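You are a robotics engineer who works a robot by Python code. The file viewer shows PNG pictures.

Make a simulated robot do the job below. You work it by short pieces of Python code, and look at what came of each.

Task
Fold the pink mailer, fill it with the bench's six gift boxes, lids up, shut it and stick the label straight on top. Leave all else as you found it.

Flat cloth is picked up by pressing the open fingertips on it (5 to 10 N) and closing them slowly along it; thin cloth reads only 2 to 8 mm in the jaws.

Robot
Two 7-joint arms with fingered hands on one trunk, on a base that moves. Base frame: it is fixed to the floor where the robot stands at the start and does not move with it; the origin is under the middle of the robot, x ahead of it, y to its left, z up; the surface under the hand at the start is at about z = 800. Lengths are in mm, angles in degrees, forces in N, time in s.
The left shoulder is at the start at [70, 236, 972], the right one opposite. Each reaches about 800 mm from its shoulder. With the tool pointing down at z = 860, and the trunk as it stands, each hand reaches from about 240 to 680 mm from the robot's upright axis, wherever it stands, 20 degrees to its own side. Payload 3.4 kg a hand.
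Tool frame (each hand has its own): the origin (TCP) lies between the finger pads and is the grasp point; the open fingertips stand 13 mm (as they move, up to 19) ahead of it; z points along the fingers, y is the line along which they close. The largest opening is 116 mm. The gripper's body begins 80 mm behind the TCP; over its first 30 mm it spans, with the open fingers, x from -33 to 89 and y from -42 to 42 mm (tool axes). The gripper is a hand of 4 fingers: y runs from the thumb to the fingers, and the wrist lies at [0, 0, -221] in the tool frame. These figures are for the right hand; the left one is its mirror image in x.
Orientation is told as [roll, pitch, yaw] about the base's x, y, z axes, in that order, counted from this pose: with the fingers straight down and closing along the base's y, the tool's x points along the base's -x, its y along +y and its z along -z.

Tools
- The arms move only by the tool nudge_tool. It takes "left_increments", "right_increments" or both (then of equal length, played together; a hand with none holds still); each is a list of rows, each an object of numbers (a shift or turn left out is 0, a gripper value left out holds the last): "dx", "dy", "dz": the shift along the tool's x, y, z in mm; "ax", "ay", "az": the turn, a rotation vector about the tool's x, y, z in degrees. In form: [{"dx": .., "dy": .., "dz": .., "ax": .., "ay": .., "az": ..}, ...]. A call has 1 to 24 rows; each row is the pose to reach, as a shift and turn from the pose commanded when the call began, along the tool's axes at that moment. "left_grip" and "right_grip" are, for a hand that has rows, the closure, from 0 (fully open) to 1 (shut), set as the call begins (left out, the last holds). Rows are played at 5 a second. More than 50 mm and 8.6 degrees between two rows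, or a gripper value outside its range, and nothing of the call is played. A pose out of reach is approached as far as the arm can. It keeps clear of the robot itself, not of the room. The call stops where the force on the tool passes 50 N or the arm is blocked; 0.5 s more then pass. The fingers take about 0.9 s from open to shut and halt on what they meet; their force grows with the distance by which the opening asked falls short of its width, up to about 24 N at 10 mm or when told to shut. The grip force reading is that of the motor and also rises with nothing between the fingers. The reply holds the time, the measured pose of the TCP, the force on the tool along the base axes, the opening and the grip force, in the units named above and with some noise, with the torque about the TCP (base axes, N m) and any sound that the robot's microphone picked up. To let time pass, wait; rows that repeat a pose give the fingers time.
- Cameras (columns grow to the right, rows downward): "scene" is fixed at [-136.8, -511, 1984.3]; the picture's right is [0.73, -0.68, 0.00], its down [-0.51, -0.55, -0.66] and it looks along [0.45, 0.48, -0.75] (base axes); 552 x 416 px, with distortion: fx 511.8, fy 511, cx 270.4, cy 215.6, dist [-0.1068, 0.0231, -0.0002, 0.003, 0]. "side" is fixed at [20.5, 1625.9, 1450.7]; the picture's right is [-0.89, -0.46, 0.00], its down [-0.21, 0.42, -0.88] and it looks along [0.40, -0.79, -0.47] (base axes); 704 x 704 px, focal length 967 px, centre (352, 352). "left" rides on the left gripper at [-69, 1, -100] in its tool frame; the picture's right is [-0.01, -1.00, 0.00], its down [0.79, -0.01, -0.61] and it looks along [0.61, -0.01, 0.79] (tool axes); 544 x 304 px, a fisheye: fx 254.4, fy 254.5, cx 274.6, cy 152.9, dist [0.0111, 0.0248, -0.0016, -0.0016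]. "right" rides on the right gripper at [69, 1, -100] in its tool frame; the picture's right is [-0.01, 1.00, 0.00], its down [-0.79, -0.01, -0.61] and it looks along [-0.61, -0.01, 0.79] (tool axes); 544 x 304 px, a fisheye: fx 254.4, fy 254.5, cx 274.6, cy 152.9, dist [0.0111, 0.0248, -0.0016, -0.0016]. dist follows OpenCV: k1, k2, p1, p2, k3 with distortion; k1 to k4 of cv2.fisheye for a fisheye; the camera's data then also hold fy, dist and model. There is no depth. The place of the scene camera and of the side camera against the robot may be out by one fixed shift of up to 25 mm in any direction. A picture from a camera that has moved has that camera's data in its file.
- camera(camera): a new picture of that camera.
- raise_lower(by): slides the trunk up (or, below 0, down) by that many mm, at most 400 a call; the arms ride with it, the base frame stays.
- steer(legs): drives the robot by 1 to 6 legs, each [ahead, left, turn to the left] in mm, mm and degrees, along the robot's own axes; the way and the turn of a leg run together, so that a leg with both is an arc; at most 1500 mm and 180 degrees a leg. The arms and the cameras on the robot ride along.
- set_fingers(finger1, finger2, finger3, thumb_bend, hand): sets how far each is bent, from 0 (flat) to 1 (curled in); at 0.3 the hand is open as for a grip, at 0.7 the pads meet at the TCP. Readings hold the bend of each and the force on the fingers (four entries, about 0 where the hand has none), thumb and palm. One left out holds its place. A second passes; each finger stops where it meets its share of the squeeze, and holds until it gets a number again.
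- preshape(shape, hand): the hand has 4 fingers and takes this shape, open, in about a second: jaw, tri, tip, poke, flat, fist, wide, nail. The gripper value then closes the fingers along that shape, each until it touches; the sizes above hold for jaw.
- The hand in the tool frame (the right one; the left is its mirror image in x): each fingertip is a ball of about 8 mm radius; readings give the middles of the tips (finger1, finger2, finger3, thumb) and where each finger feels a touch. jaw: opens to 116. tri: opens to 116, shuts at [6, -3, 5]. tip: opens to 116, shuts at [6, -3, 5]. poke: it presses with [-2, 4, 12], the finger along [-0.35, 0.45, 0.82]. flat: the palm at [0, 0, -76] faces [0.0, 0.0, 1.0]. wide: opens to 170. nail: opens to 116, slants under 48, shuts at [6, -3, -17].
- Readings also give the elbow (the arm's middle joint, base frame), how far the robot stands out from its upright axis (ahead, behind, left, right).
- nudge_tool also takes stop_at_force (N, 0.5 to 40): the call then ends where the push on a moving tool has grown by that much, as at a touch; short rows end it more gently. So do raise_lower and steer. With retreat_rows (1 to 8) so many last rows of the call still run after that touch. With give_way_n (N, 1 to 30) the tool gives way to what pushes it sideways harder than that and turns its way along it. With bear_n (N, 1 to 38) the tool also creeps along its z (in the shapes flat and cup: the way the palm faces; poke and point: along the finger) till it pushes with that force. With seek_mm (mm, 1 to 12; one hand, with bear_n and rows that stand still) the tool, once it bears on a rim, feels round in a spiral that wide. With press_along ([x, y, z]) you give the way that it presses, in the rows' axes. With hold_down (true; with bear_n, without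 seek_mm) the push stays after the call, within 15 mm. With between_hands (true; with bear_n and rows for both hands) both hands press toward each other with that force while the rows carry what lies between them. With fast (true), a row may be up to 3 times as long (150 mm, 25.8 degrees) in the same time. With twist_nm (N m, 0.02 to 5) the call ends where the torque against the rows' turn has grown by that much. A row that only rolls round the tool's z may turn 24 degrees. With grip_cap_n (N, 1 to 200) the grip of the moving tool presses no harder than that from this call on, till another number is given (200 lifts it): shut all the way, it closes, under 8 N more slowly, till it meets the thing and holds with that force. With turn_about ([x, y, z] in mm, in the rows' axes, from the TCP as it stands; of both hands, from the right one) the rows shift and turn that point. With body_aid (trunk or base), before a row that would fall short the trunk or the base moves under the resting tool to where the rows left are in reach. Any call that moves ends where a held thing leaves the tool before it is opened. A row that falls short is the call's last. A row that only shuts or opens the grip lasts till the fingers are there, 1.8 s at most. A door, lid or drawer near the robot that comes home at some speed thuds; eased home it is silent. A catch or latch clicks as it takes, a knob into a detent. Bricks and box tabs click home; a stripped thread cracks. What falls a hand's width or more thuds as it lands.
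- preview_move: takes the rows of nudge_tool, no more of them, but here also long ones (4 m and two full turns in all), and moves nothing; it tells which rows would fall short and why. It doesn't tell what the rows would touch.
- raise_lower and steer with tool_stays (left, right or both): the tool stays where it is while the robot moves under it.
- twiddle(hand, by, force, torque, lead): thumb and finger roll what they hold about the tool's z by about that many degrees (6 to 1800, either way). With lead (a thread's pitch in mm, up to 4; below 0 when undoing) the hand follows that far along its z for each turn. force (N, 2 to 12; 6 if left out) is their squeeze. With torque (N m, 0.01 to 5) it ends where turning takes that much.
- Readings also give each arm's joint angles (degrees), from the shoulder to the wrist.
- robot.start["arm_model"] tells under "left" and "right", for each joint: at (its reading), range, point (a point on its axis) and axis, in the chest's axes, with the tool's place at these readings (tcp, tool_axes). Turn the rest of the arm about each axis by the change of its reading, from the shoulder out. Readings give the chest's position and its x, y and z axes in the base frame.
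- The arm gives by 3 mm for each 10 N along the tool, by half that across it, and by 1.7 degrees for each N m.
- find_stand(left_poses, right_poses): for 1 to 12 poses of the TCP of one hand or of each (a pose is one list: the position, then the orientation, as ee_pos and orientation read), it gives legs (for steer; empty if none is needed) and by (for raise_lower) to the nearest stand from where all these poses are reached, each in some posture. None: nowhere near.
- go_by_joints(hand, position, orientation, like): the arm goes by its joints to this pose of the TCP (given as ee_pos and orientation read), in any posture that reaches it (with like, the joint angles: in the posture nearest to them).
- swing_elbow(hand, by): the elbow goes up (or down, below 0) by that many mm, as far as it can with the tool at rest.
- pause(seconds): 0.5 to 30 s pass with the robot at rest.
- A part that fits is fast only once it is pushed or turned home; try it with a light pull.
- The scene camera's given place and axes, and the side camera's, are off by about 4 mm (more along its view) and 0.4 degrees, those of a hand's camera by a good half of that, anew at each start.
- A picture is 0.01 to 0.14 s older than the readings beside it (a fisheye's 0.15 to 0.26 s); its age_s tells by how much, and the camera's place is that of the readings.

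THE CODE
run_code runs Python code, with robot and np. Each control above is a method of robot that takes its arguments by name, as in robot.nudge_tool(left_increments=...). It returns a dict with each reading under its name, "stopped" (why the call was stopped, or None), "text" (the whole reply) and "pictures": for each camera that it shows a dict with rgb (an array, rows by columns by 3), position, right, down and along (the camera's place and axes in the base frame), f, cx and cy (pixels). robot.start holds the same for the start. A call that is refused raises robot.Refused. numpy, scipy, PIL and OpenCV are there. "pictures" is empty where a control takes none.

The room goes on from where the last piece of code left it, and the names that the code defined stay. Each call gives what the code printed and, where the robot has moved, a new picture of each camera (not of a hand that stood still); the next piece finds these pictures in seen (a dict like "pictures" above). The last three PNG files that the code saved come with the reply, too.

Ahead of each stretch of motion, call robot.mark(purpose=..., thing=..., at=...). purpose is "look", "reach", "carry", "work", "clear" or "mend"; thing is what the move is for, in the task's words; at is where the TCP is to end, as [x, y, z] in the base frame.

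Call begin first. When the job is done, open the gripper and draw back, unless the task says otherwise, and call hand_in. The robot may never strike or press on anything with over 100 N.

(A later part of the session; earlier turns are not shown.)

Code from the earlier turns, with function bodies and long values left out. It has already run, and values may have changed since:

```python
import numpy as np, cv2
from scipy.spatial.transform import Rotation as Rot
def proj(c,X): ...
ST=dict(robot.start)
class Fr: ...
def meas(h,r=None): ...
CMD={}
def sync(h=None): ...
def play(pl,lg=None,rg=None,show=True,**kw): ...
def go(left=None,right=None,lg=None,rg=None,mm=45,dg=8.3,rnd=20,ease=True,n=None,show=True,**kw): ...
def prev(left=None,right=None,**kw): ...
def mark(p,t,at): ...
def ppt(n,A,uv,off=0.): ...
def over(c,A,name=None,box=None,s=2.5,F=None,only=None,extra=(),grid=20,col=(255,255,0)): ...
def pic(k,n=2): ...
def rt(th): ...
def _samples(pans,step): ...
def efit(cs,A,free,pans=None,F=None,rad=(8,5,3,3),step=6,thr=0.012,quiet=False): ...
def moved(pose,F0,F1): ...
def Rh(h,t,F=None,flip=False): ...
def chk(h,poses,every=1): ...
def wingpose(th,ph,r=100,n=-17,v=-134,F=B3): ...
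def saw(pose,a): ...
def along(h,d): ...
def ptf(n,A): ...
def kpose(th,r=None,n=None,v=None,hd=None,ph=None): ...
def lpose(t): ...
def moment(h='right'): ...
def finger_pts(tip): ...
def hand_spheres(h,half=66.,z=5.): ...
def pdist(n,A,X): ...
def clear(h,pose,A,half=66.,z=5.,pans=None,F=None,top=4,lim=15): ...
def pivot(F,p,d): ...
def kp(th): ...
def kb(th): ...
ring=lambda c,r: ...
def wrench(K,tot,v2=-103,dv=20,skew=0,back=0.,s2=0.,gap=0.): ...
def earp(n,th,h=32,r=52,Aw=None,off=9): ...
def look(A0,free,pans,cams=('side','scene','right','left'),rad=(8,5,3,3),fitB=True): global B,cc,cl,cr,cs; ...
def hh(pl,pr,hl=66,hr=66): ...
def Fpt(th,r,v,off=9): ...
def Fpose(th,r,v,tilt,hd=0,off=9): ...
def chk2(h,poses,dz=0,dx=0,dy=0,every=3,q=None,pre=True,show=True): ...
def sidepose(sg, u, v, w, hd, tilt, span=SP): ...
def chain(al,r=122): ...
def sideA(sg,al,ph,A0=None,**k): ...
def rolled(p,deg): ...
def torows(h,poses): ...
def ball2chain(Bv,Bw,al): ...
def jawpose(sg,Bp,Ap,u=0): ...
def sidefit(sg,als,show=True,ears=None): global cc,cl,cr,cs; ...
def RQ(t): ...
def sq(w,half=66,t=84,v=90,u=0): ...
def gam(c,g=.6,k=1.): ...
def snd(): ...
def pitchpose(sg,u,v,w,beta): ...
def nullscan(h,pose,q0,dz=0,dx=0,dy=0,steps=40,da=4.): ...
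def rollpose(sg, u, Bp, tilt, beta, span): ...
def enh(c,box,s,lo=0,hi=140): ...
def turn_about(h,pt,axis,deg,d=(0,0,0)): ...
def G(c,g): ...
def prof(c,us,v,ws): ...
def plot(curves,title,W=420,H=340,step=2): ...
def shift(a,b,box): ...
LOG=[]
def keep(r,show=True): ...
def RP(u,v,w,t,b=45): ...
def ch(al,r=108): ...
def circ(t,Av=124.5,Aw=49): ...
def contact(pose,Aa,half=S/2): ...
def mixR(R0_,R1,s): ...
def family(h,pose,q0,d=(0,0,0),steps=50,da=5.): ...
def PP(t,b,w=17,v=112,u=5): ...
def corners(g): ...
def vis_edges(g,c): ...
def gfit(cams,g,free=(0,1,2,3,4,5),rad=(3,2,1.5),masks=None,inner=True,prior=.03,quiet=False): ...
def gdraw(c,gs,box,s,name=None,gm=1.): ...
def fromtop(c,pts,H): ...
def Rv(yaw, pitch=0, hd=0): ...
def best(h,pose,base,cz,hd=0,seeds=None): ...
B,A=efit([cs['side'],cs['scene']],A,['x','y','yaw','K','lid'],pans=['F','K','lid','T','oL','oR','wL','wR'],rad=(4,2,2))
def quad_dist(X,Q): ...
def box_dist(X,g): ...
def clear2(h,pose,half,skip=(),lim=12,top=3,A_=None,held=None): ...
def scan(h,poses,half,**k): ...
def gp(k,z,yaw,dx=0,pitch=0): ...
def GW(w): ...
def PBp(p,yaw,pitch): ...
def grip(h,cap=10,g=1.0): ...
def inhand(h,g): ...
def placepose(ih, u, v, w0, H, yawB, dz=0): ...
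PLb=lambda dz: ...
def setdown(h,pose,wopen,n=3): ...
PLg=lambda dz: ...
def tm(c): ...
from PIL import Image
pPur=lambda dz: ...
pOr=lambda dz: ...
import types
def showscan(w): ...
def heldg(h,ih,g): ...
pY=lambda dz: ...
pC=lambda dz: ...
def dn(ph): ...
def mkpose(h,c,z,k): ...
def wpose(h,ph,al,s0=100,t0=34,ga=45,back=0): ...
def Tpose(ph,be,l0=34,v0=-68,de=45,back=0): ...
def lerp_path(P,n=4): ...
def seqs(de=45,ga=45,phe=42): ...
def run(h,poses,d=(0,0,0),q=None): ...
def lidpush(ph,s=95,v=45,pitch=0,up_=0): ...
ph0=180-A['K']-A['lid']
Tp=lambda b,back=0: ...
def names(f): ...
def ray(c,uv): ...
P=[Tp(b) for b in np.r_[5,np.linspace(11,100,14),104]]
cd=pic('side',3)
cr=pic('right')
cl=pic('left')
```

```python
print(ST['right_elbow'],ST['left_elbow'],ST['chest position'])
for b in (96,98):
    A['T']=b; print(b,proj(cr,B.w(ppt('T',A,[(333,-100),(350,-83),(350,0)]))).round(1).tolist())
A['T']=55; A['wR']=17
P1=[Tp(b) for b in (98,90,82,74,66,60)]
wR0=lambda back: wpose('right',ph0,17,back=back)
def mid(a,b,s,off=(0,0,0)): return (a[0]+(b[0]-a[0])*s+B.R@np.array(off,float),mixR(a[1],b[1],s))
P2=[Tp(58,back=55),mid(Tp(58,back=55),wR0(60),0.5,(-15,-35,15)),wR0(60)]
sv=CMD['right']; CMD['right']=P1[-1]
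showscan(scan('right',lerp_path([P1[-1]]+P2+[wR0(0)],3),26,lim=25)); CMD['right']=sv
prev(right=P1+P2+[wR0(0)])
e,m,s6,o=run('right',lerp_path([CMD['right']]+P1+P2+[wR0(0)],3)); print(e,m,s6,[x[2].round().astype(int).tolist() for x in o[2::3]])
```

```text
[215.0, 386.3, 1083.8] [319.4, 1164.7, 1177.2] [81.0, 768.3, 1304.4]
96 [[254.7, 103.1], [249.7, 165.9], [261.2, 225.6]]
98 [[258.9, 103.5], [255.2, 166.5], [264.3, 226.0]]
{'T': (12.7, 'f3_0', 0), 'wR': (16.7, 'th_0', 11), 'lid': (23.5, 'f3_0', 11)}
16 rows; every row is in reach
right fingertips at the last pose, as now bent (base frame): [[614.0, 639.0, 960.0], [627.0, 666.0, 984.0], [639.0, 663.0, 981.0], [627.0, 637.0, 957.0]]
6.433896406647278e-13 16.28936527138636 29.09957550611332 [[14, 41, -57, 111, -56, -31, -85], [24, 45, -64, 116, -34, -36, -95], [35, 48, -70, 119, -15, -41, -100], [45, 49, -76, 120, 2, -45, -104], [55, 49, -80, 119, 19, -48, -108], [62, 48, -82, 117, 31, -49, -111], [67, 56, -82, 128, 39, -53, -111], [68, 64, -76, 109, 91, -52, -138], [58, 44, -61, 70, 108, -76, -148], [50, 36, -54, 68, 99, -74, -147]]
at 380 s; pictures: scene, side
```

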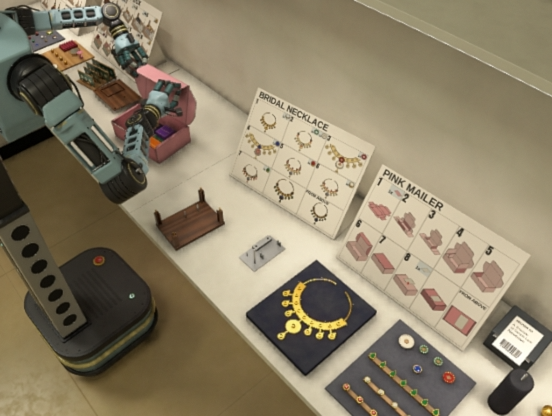

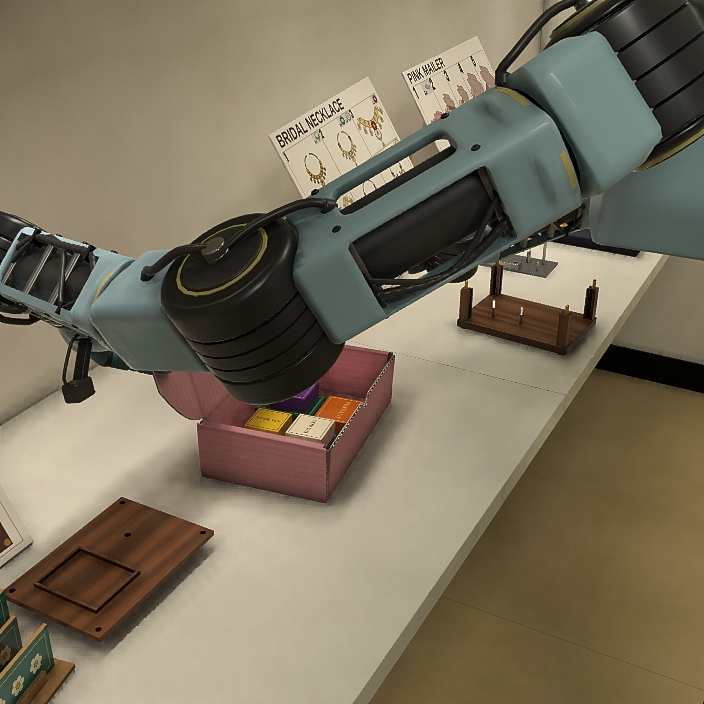

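```python
mark('work','ease the tuck flap back and let it go',P1[-1][0])
r=play({'right':P1},show=False)
print(ST['right_force'],ST['right_torque'],ST['right_joint angles'],ST['right_finger forces'])
r=play({'right':[CMD['right']]},rg=GW(36),show=False); sync('right')
print(ST['right_gripper_width'],ST['right_finger forces'],ST['left_force'],ST['left_torque'])
cr=pic('right'); cl=pic('left')
over(cr,A,'o1.png',s=2); over(cl,A,'o2.png',s=2)
```

```text
[0.5, 1.7, 3.2] [-0.05, -0.08, 0.07] [47.2, 46.2, -66.9, 118.0, 29.5, -53.6, -120.1] [13.3, 12.7, 11.5, 0.0, 16.5, 0.0]
35.5 [0.0, 0.1, 0.1, 0.0, 0.0, 0.0] [0.3, -0.1, 0.6] [-0.02, -0.02, 0.0]
at 383 s; pictures: scene, right, side, o1.png, o2.png
```

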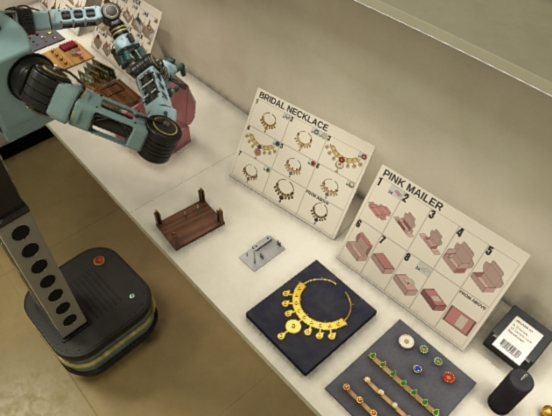

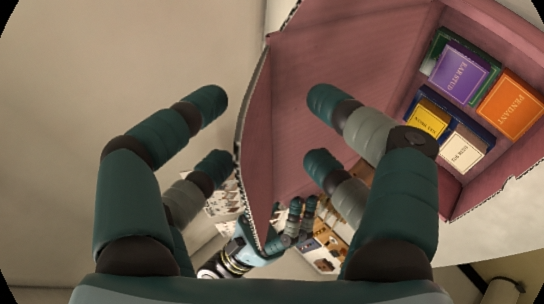

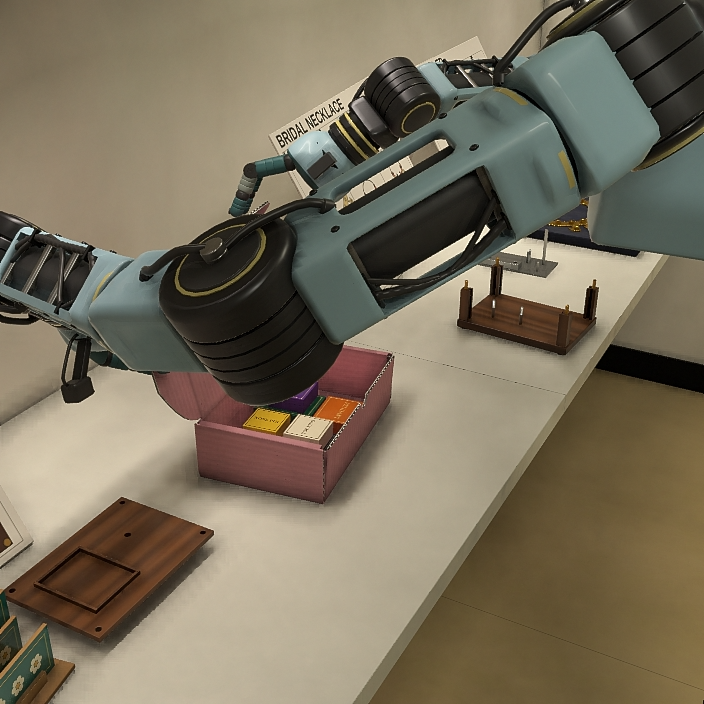

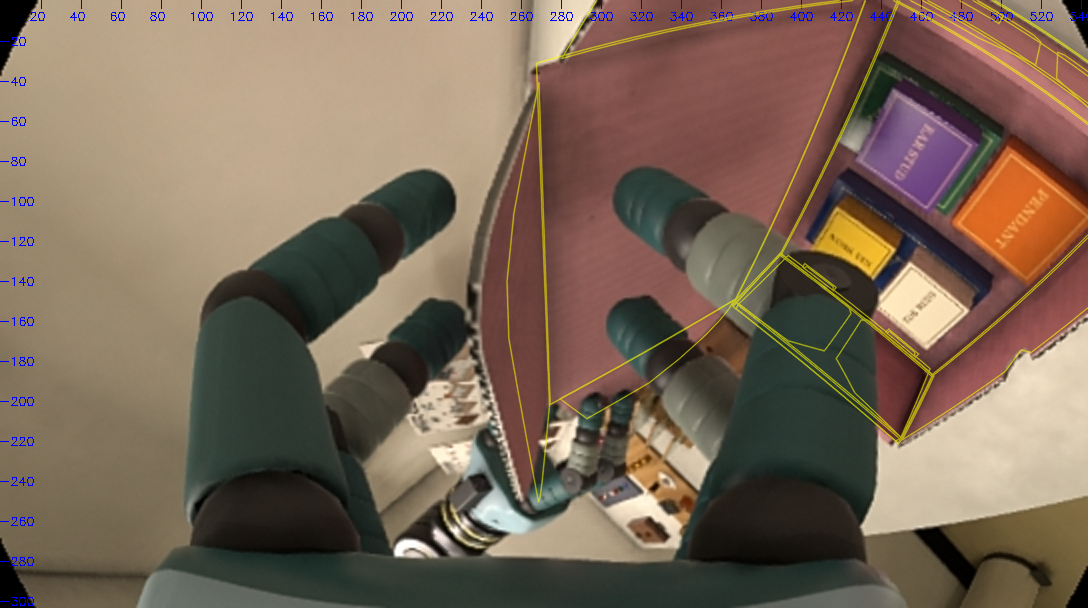

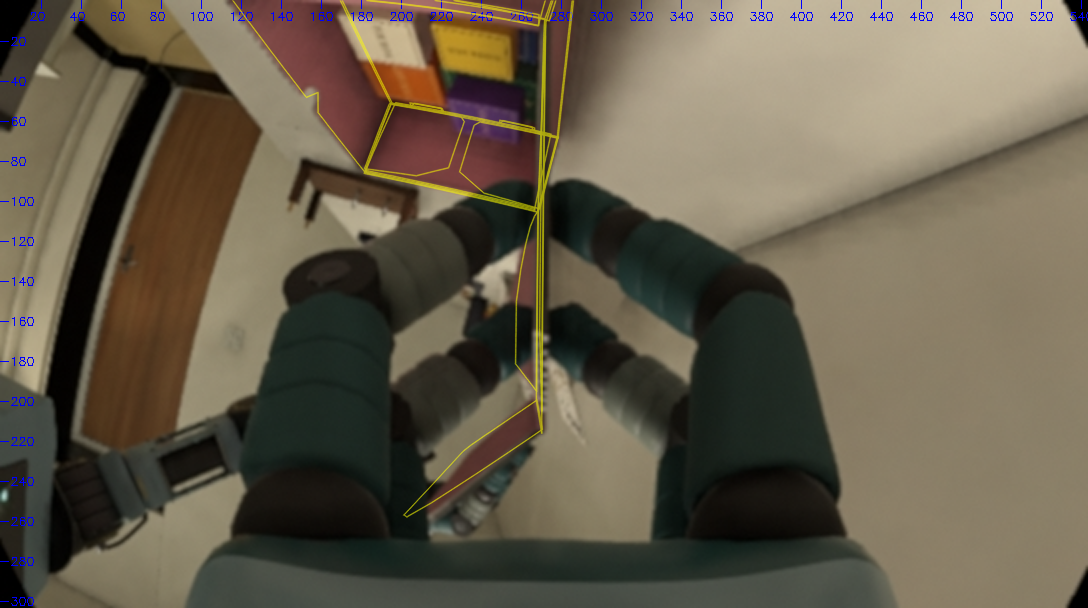

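```python
A['T']=49
P2=[Tp(53,back=20),Tp(50,back=55),mid(Tp(50,back=55),wR0(60),0.5,(-15,-35,15)),wR0(58)]
showscan(scan('right',lerp_path([CMD['right']]+P2,3),26,lim=25))
prev(right=P2+[wR0(0)])
mark('reach','right wing of the mailer lid',P2[-1][0])
r=go(right=P2,mm=25,dg=7,show=False); sync('right')
print(r['stopped'],B.l(CMD['right'][0]),B.l(P2[-1][0]),ST['right_joint angles'])
cs=pic('scene',3); cd=pic('side',3); cr=pic('right'); cl=pic('left')
over(cr,A,'o1.png',s=2); over(cl,A,'o2.png',s=2); over(cs,A,'o3.png',box=(90,30,230,180),s=6)
```

```text
{'T': (9.2, 'f3_0', 0)}
11 rows; every row is in reach
right fingertips at the last pose, as now bent (base frame): [[596.0, 643.0, 964.0], [607.0, 670.0, 989.0], [657.0, 660.0, 977.0], [646.0, 634.0, 953.0]]
None [  87.92022837 -182.07190026  216.6       ] [  87.72478853 -180.61556511  215.87406278] [55.0, 42.0, -54.6, 70.1, 104.1, -78.9, -147.2]
at 386 s; pictures: scene, right, side, o1.png, o2.png, o3.png
```

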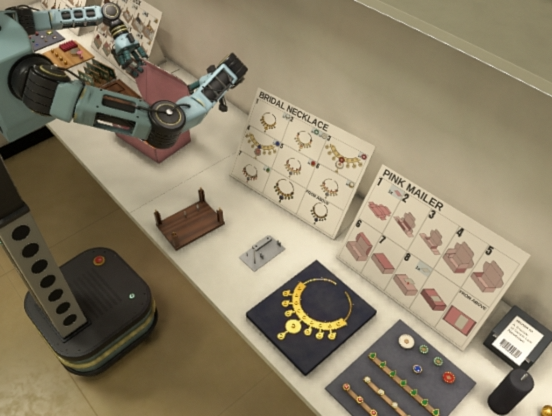

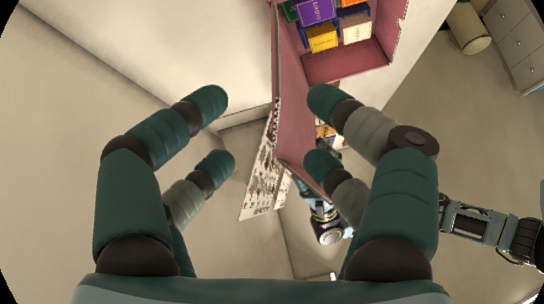

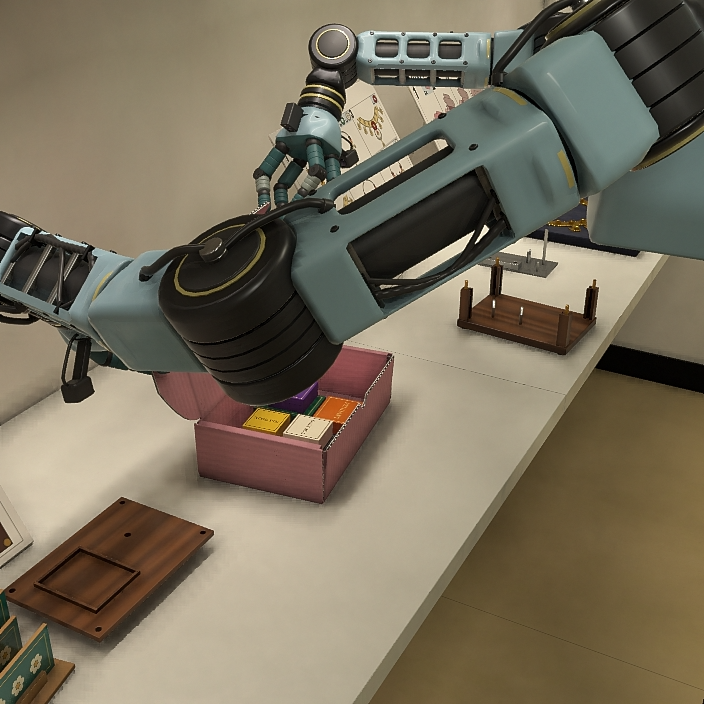

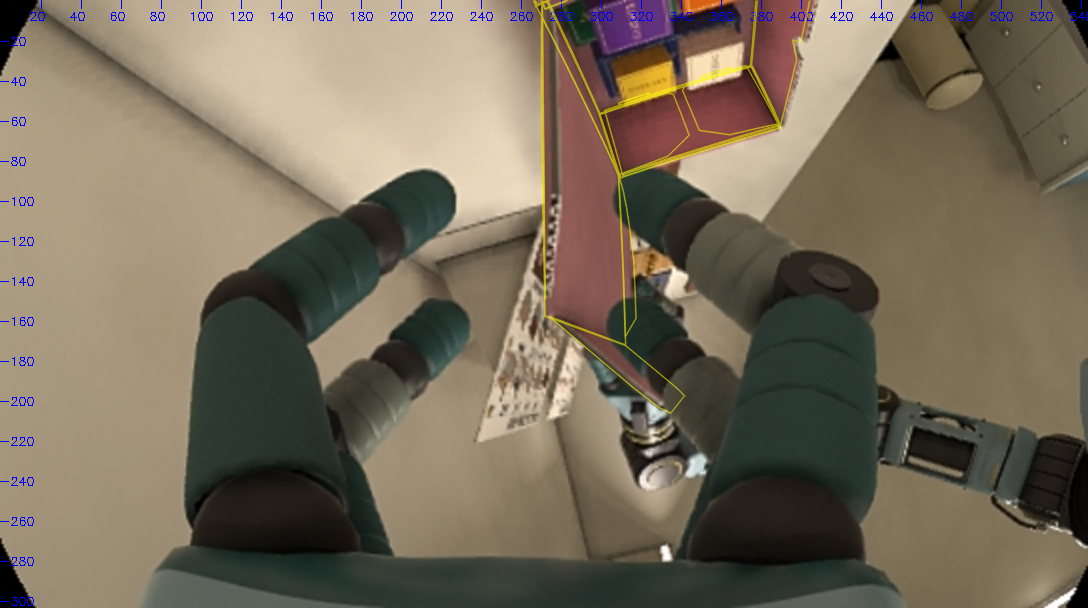

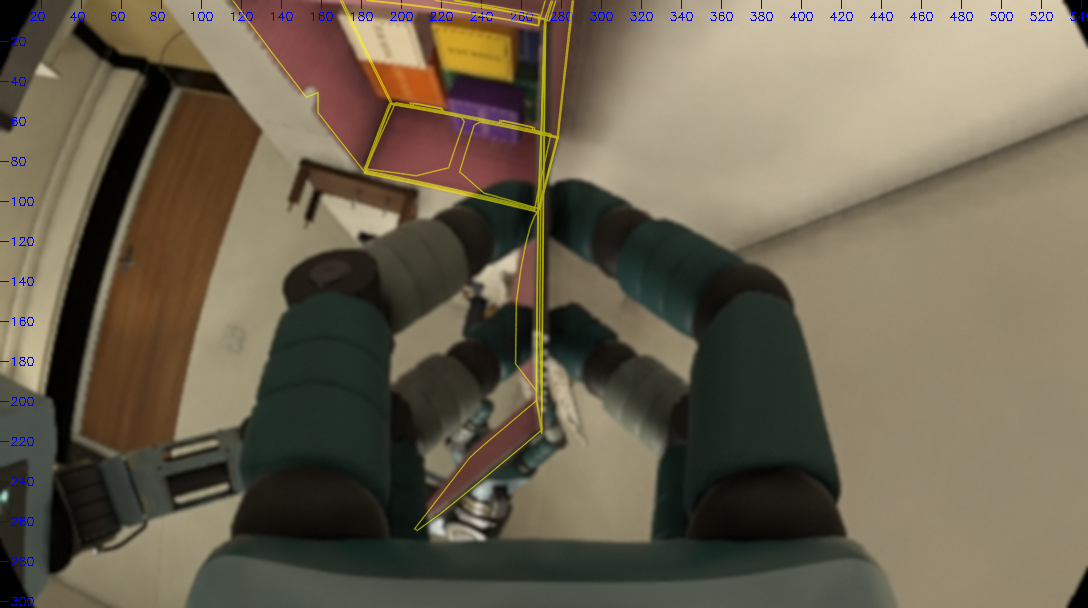

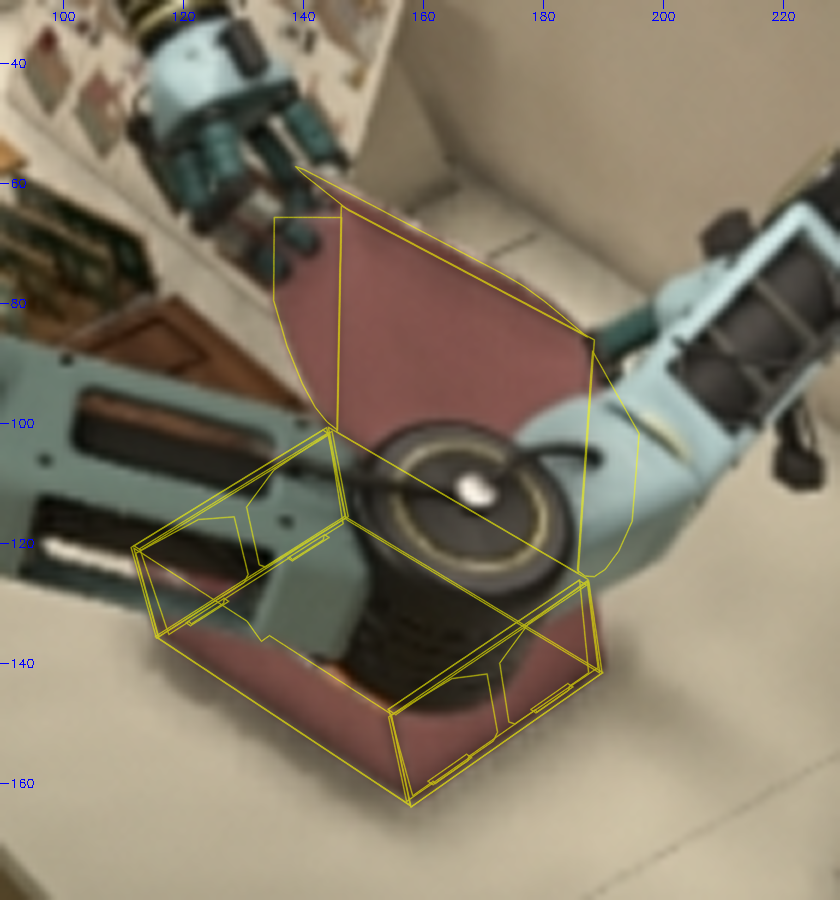

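```python
def consts(c):
    out=[]
    for k in c.co_consts:
        if isinstance(k,types.CodeType): out+=consts(k)
        elif isinstance(k,(str,tuple)): out.append(k)
    return out
print(consts(efit.__code__))
A['wR']=20.5
F2,A2=efit([cr,cl,cs,cd],A,['x','y','yaw','lid','wR','T'],pans=['F','oL','oR','lid','wR','wL','T','K'],rad=(3,2,2))
print(F2.o,F2.yaw,B.l(F2.o))
over(cr,A2,'o1.png',box=(230,0,430,220),s=4,F=F2); over(cl,A2,'o2.png',box=(110,0,310,270),s=4,F=F2); over(cd,A2,'o3.png',box=(140,320,420,520),s=4,F=F2)
```

```text
[('x', 'y', 'yaw', 'z'), 'x', 'y', 'yaw', 'z', ('axis', 'keepdims'), 'position', 'along', (Ellipsis, 1), (Ellipsis, 0), 'nearest', ('order', 'mode'), ('axis',), 'cauchy', ('loss', 'f_scale', 'bounds', 'x_scale'), 'fit', 'n', 'med', (0.0,)]
fit {'x': 521.8, 'y': 780.1, 'yaw': 6.7, 'lid': -12.7, 'wR': 21.5, 'T': 52.6} n [210, 217, 230, 182] med 0.6
[521.81550769 780.11177779 800.        ] 6.748530174446379 [1.52516255 1.38210893 0.        ]
at 386 s; pictures: o1.png, o2.png, o3.png
```

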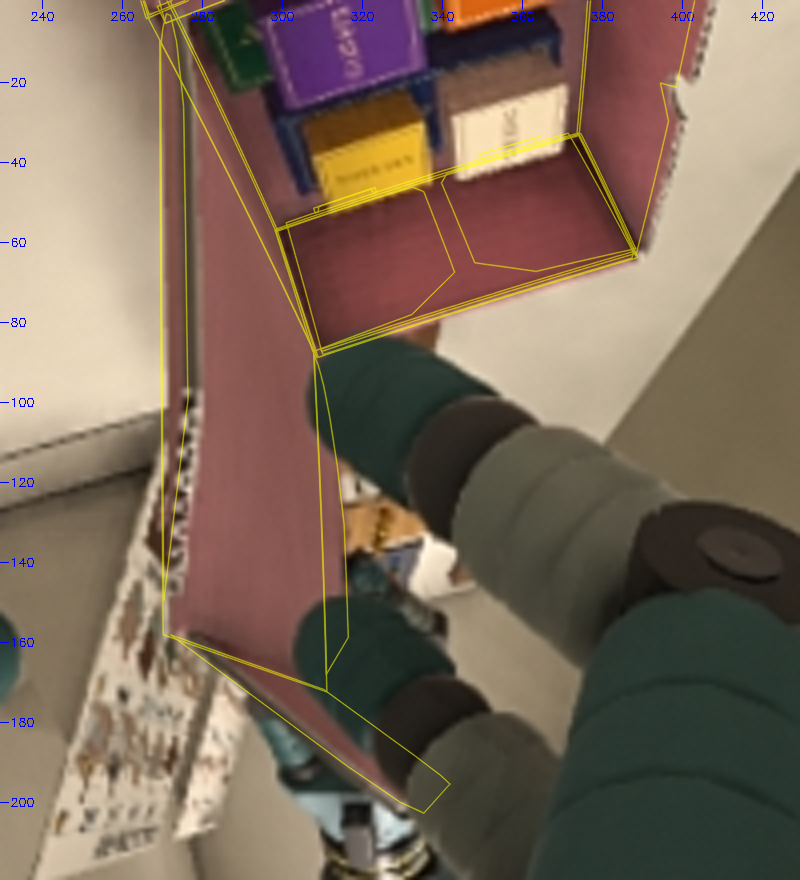

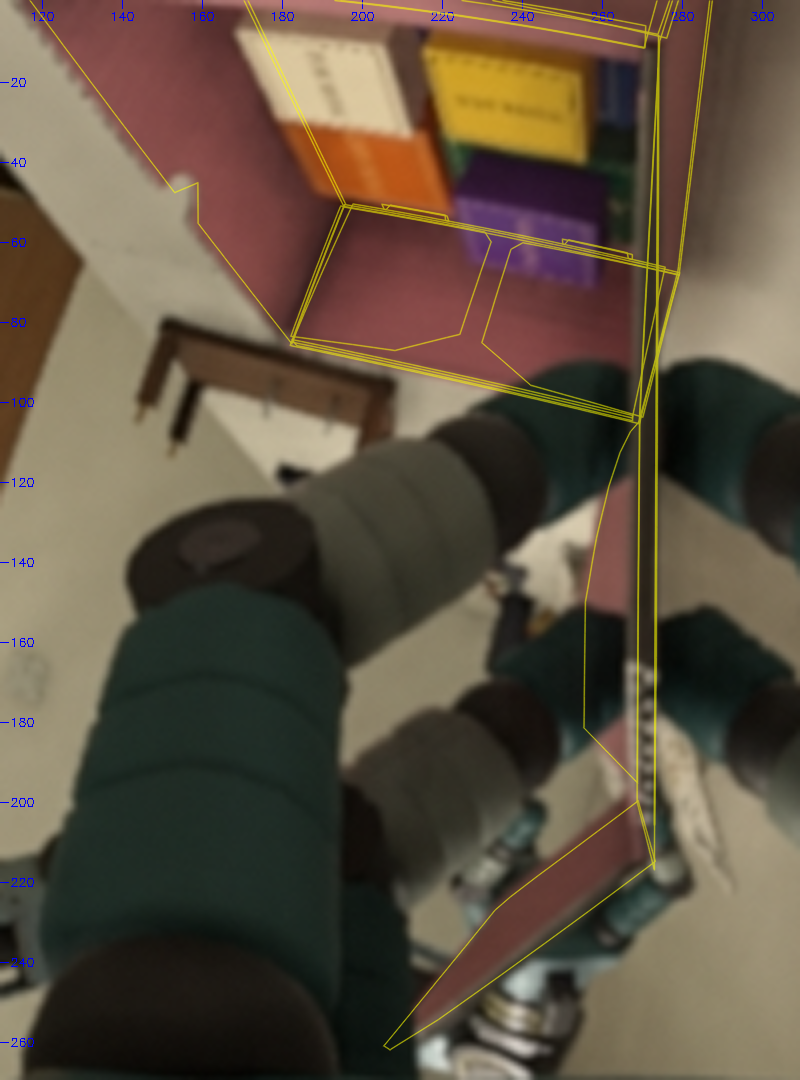

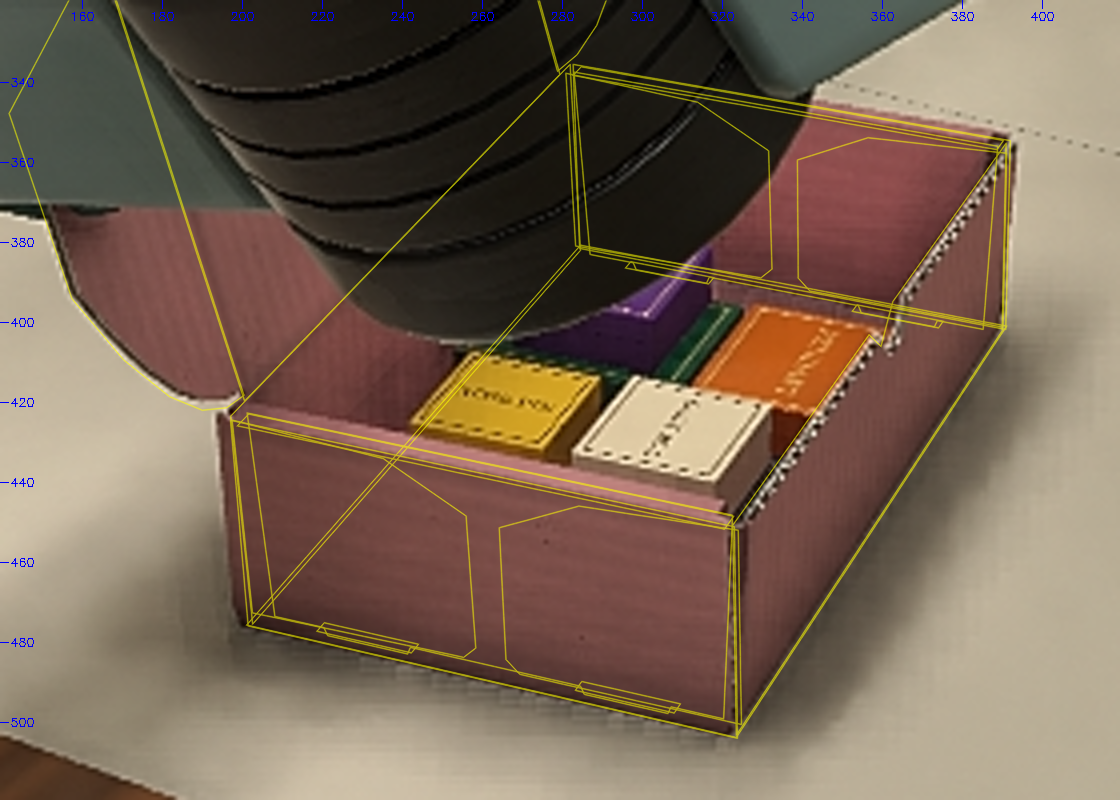

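```python
B_old=B; B=Fr(*B.w(np.array([0.8,1.3,0]))[:2],6.75) if True else B
print(B.o,B.yaw); 
A['wR']=21; A['T']=50; A['lid']=-12.7; ph0=180-A['K']-A['lid']
tR=wpose('right',ph0,21)
mark('reach','right wing of the mailer lid',tR[0])
r=go(right=[tR],n=4,show=False); e=meas('right')[0]-tR[0]; print(r['stopped'],(tR[1].T@e).round(1))
sync('right')
mark('work','pinch the right wing',tR[0])
r=play({'right':[CMD['right']]},rg=1,show=False,grip_cap_n=14)
for h in ('left','right'): print(h,ST[h+'_gripper_width'],ST[h+'_finger forces'],ST[h+'_fingertips'],ST[h+'_force'],np.round(CMD[h][1].T@(meas(h)[0]-CMD[h][0]),1))
```

```text
[521.10504731 779.94489867 798.        ] 6.75
None [-1.1  0.2 -0.7]
left 0.1 [13.7, 12.0, 12.4, 0.0, 13.5, 0.0] [[-19.1, 6.9, 3.9], [18.9, 7.5, 4.2], [18.8, -5.9, 4.1], [-19.2, -7.3, 4.1]] [0.3, -1.3, 0.7] [1.  0.7 1.3]
right 0.0 [10.3, 10.5, 9.0, 0.0, 11.1, 0.0] [[18.3, 7.9, 4.1], [-19.0, 9.2, 4.4], [-19.0, -4.7, 4.4], [18.9, -6.5, 4.1]] [-1.1, 1.7, -0.2] [0.1 0.2 0.5]
at 389 s; pictures: scene, right, side
```

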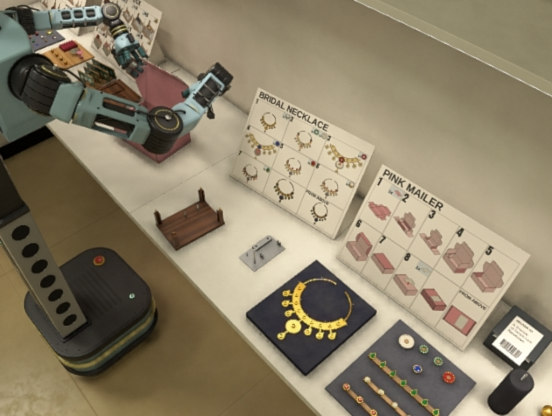

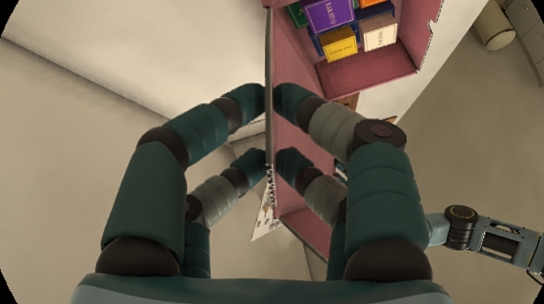

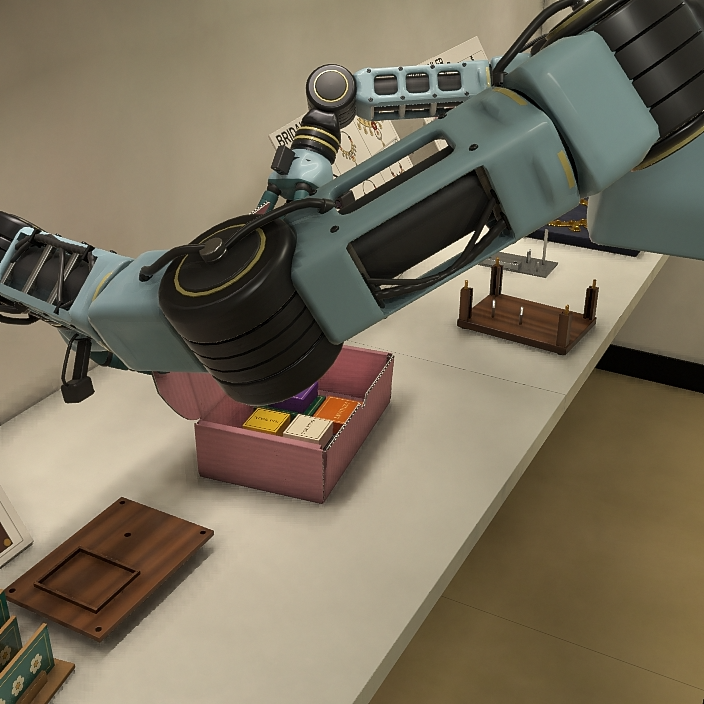

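```python
B.o[2]=800.; print(B.o)
al0={'left':1.6,'right':21}
OFF={}
for h in ('left','right'):
    P0,R0_=wpose(h,ph0,al0[h]); P,R=meas(h); OFF[h]=(R0_.T@(P-P0),R0_.T@R); print(h,OFF[h][0].round(1),np.degrees(Rot.from_matrix(OFF[h][1]).as_rotvec()).round(1))
def wp(h,ph,al,back=0,**k):
    P0,R0_=wpose(h,ph,al,back=back,**k); return (P0+R0_@OFF[h][0],R0_@OFF[h][1])
n=15; ss=np.r_[0.03,np.linspace(0.09,0.97,n-2),1.0]; AL=96
PL={h:[wp(h,ph0,al0[h]+(AL-al0[h])*s) for s in ss] for h in ('left','right')}
PS={h:[wp(h,p,AL) for p in np.linspace(ph0,42,10)[1:]] for h in ('left','right')}
r=robot.preview_move(left_increments=torows('left',PL['left']+PS['left']),right_increments=torows('right',PL['right']+PS['right'])); print(r['text'][:900])
A3=dict(A); A3.update(wL=92,wR=92,lid=180-A['K']-42)
for h in ('left','right'): print(h,clear2(h,PS[h][-1],8,A_=A3,lim=20,top=6,skip=('wL','wR')))
```

```text
[521.10504731 779.94489867 800.        ]
left [1.7 1.7 2.3] [0.4 0.4 0. ]
right [ 0.3 -0.   1.3] [ 0.1 -0.   0.1]
every row is in reach
left fingertips at the last pose, as now bent (base frame): [[491.0, 867.0, 896.0], [488.0, 870.0, 933.0], [486.0, 882.0, 932.0], [488.0, 881.0, 894.0]]
right fingertips at the last pose, as now bent (base frame): [[514.0, 686.0, 892.0], [512.0, 684.0, 930.0], [512.0, 670.0, 928.0], [514.0, 672.0, 891.0]]
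left [(-6.0, 'wL', 'th_0'), (7.4, 'lid', 'f2_0'), (11.7, 'oL', 'th_10'), (12.3, 'sL', 'th_10'), (13.3, 'F', 'th_10'), (14.7, 'iL', 'th_2')]
right [(-4.5, 'wR', 'th_0'), (9.7, 'lid', 'f2_0'), (11.5, 'oR', 'th_10'), (11.6, 'sR', 'th_3'), (11.7, 'F', 'f1_10'), (12.7, 'iR', 'th_1')]
at 389 s; pictures: scene, side
```

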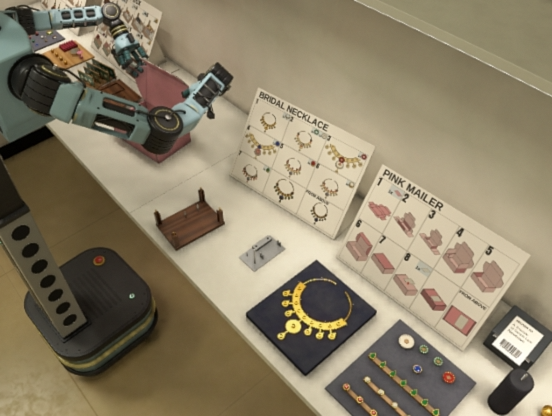

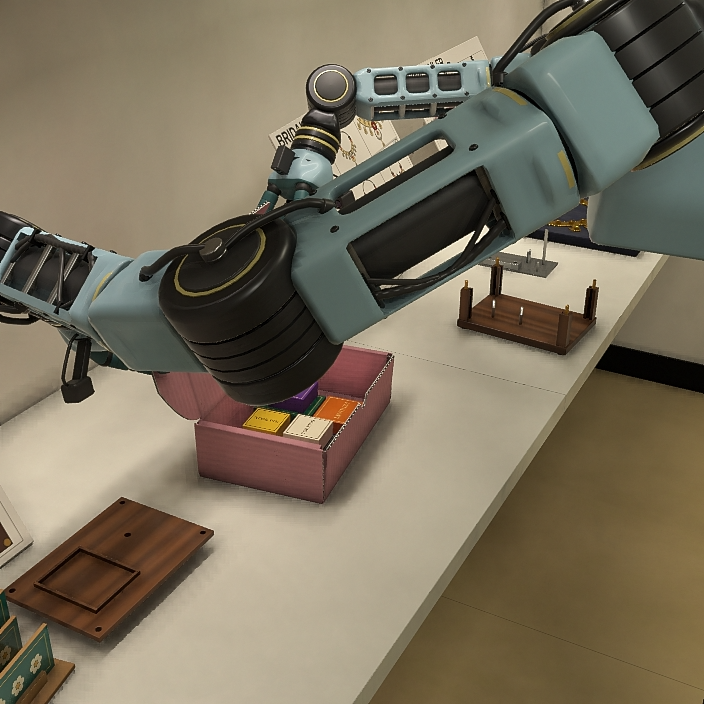

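```python
sync()
mark('work','fold both lid wings inward',PL['right'][-1][0])
r=play(PL,show=False)
for h in ('left','right'): print(h,ST[h+'_gripper_width'],ST[h+'_finger forces'],ST[h+'_fingertips'],ST[h+'_force'],ST[h+'_torque'],(B.R.T@(meas(h)[0]-CMD[h][0])).round(1),ST[h+'_joint angles'],ST[h+'_elbow'])
A['wL']=A['wR']=92
cs=pic('scene',3); cd=pic('side',3); cr=pic('right'); cl=pic('left')
over(cr,A,'o1.png',s=2,F=B); over(cl,A,'o2.png',s=2,F=B); over(cd,A,'o3.png',box=(100,150,420,520),s=3,F=B)
```

```text
left 0.0 [12.8, 12.7, 11.9, 0.1, 14.8, 0.1] [[-18.9, 5.7, 3.0], [18.9, 7.5, 4.2], [18.8, -5.9, 4.1], [-19.2, -7.3, 4.1]] [-0.4, 1.1, 1.9] [0.01, -0.01, -0.04] [-2.9 -0.2  1.3] [49.3, 32.0, -71.5, 110.9, 24.8, -93.4, -10.9] [330.7, 1133.1, 1149.5]
right 0.0 [12.7, 12.1, 12.2, 0.0, 14.5, 0.0] [[18.3, 7.9, 4.1], [-19.2, 7.0, 4.2], [-18.6, -5.4, 4.1], [18.9, -6.5, 4.1]] [1.3, -2.5, 0.0] [-0.01, -0.02, 0.03] [ 0.8 -0.3  0.3] [47.1, 31.7, -67.5, 108.2, 25.5, -86.2, -24.0] [348.3, 416.0, 1144.8]
at 393 s; pictures: scene, right, left, side, o1.png, o2.png, o3.png
```

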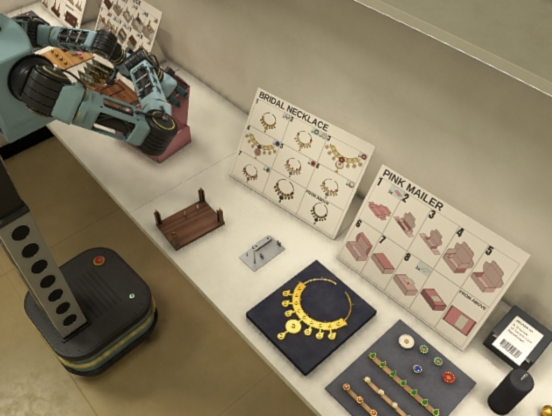

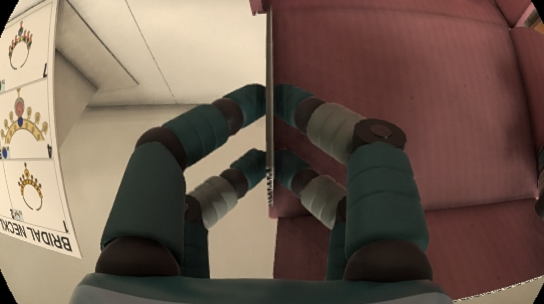

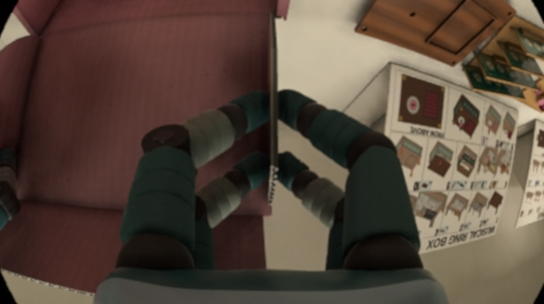

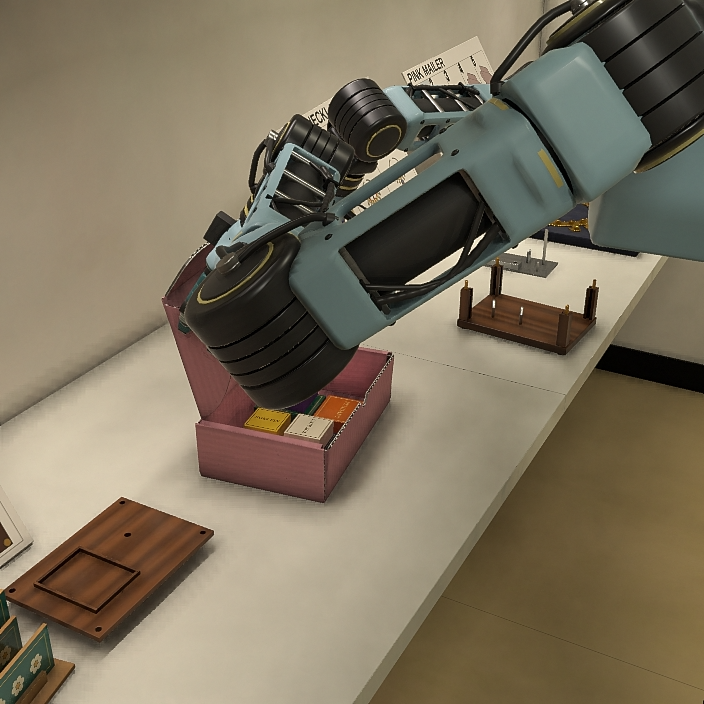

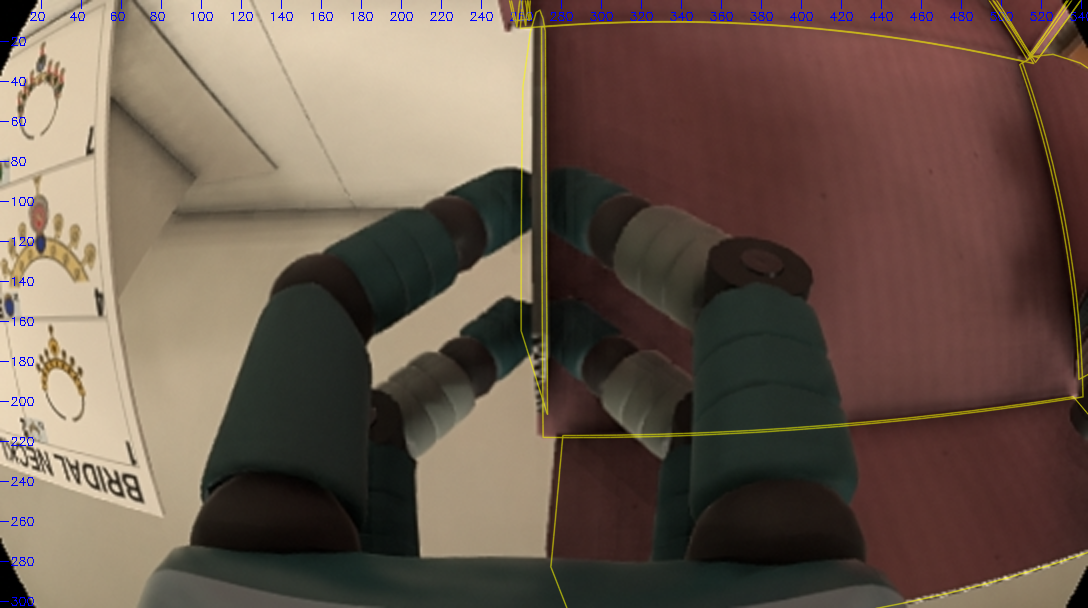

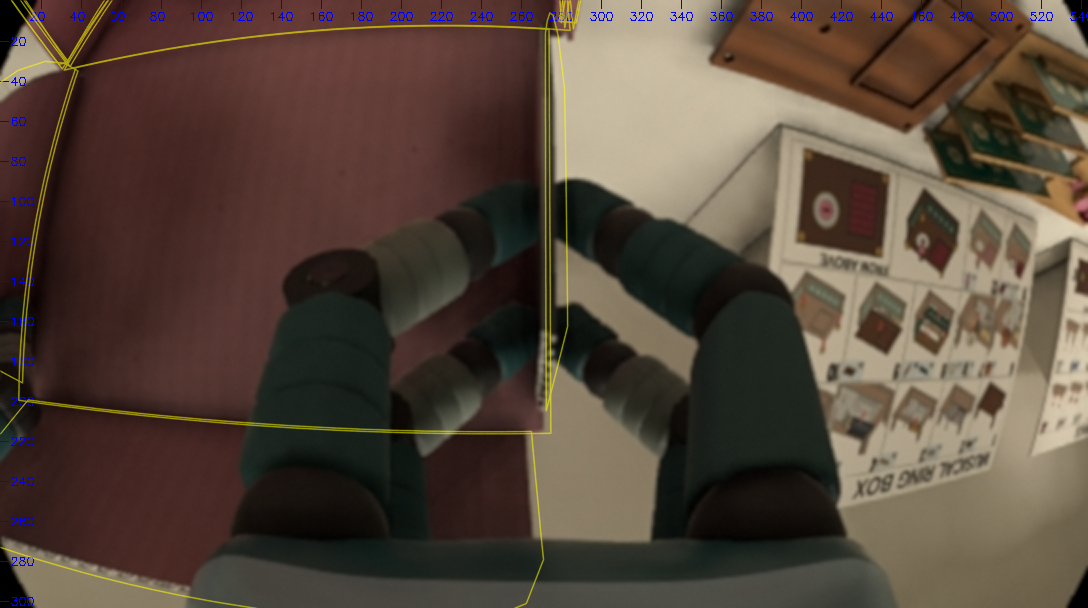

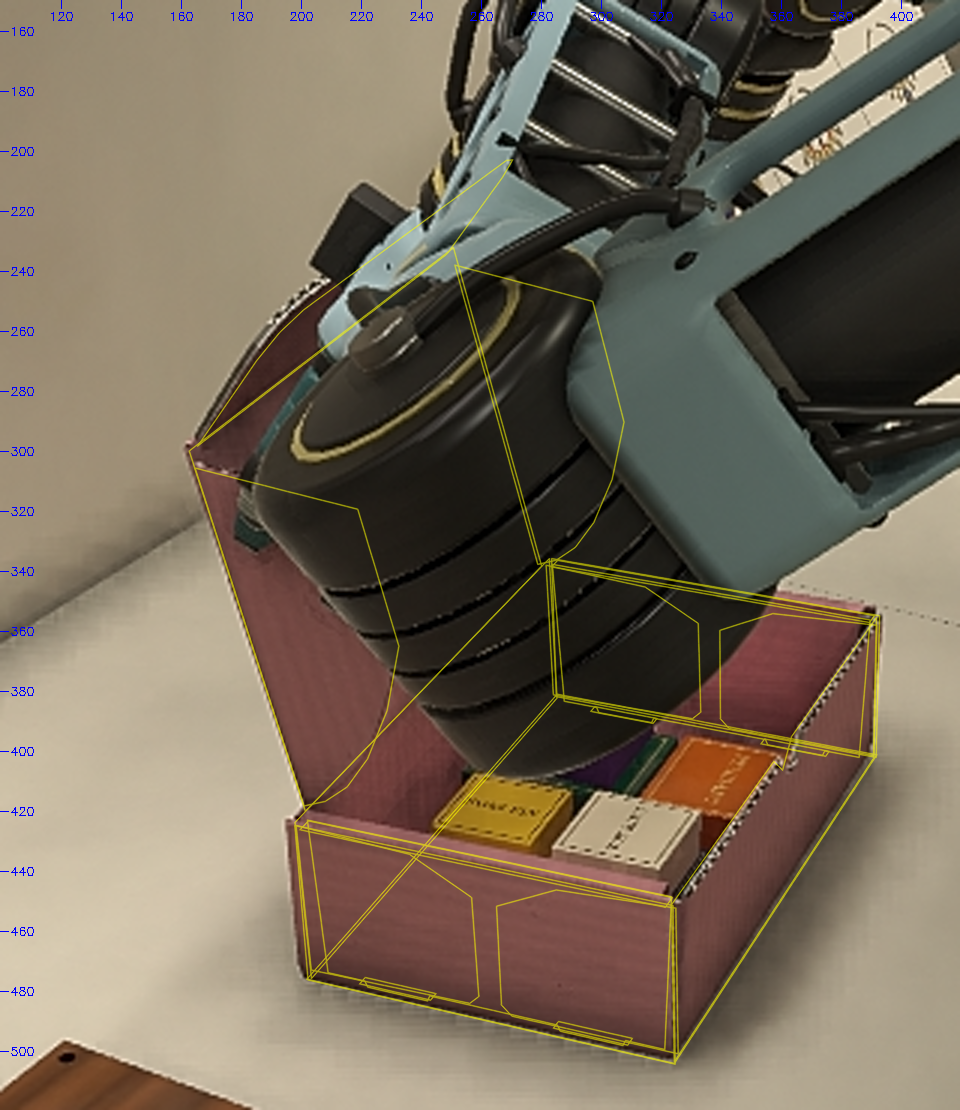

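```python
sync()
phs=np.r_[ph0-2,np.linspace(ph0-7,45,11),42]
als=np.interp(phs,[42,60],[93,96])
PS={h:[wp(h,p,a) for p,a in zip(phs,als)] for h in ('left','right')}
mark('work','swing the lid forward, wings into the mailer',PS['right'][-1][0])
r=play(PS,show=False)
for h in ('left','right'): print(h,ST[h+'_gripper_width'],ST[h+'_finger forces'],ST[h+'_force'],ST[h+'_torque'],(B.R.T@(meas(h)[0]-CMD[h][0])).round(1),ST[h+'_joint angles'],ST[h+'_elbow'])
A['wL']=A['wR']=93; A['lid']=180-A['K']-42
cs=pic('scene',3); cd=pic('side',3); cr=pic('right'); cl=pic('left')
over(cr,A,'o1.png',s=2,F=B); over(cl,A,'o2.png',s=2,F=B); over(cd,A,'o3.png',box=(140,230,460,520),s=3,F=B)
```

```text
left 0.0 [12.6, 11.4, 12.8, 0.1, 13.4, 0.1] [-0.6, 1.9, -0.6] [-0.02, -0.03, 0.0] [-0.7  1.1 -2.3] [30.4, 23.7, -107.8, 88.8, -61.2, -102.1, 32.3] [263.5, 1093.4, 1076.2]
right 0.0 [13.1, 12.2, 12.1, 0.0, 14.6, 0.0] [0.3, -1.9, 3.3] [-0.04, -0.03, -0.03] [-3.  -0.4 -0. ] [23.3, 32.7, -96.3, 91.7, -74.7, -83.2, 34.1] [249.9, 411.4, 1078.3]
at 396 s; pictures: scene, right, left, side, o1.png, o2.png, o3.png
```

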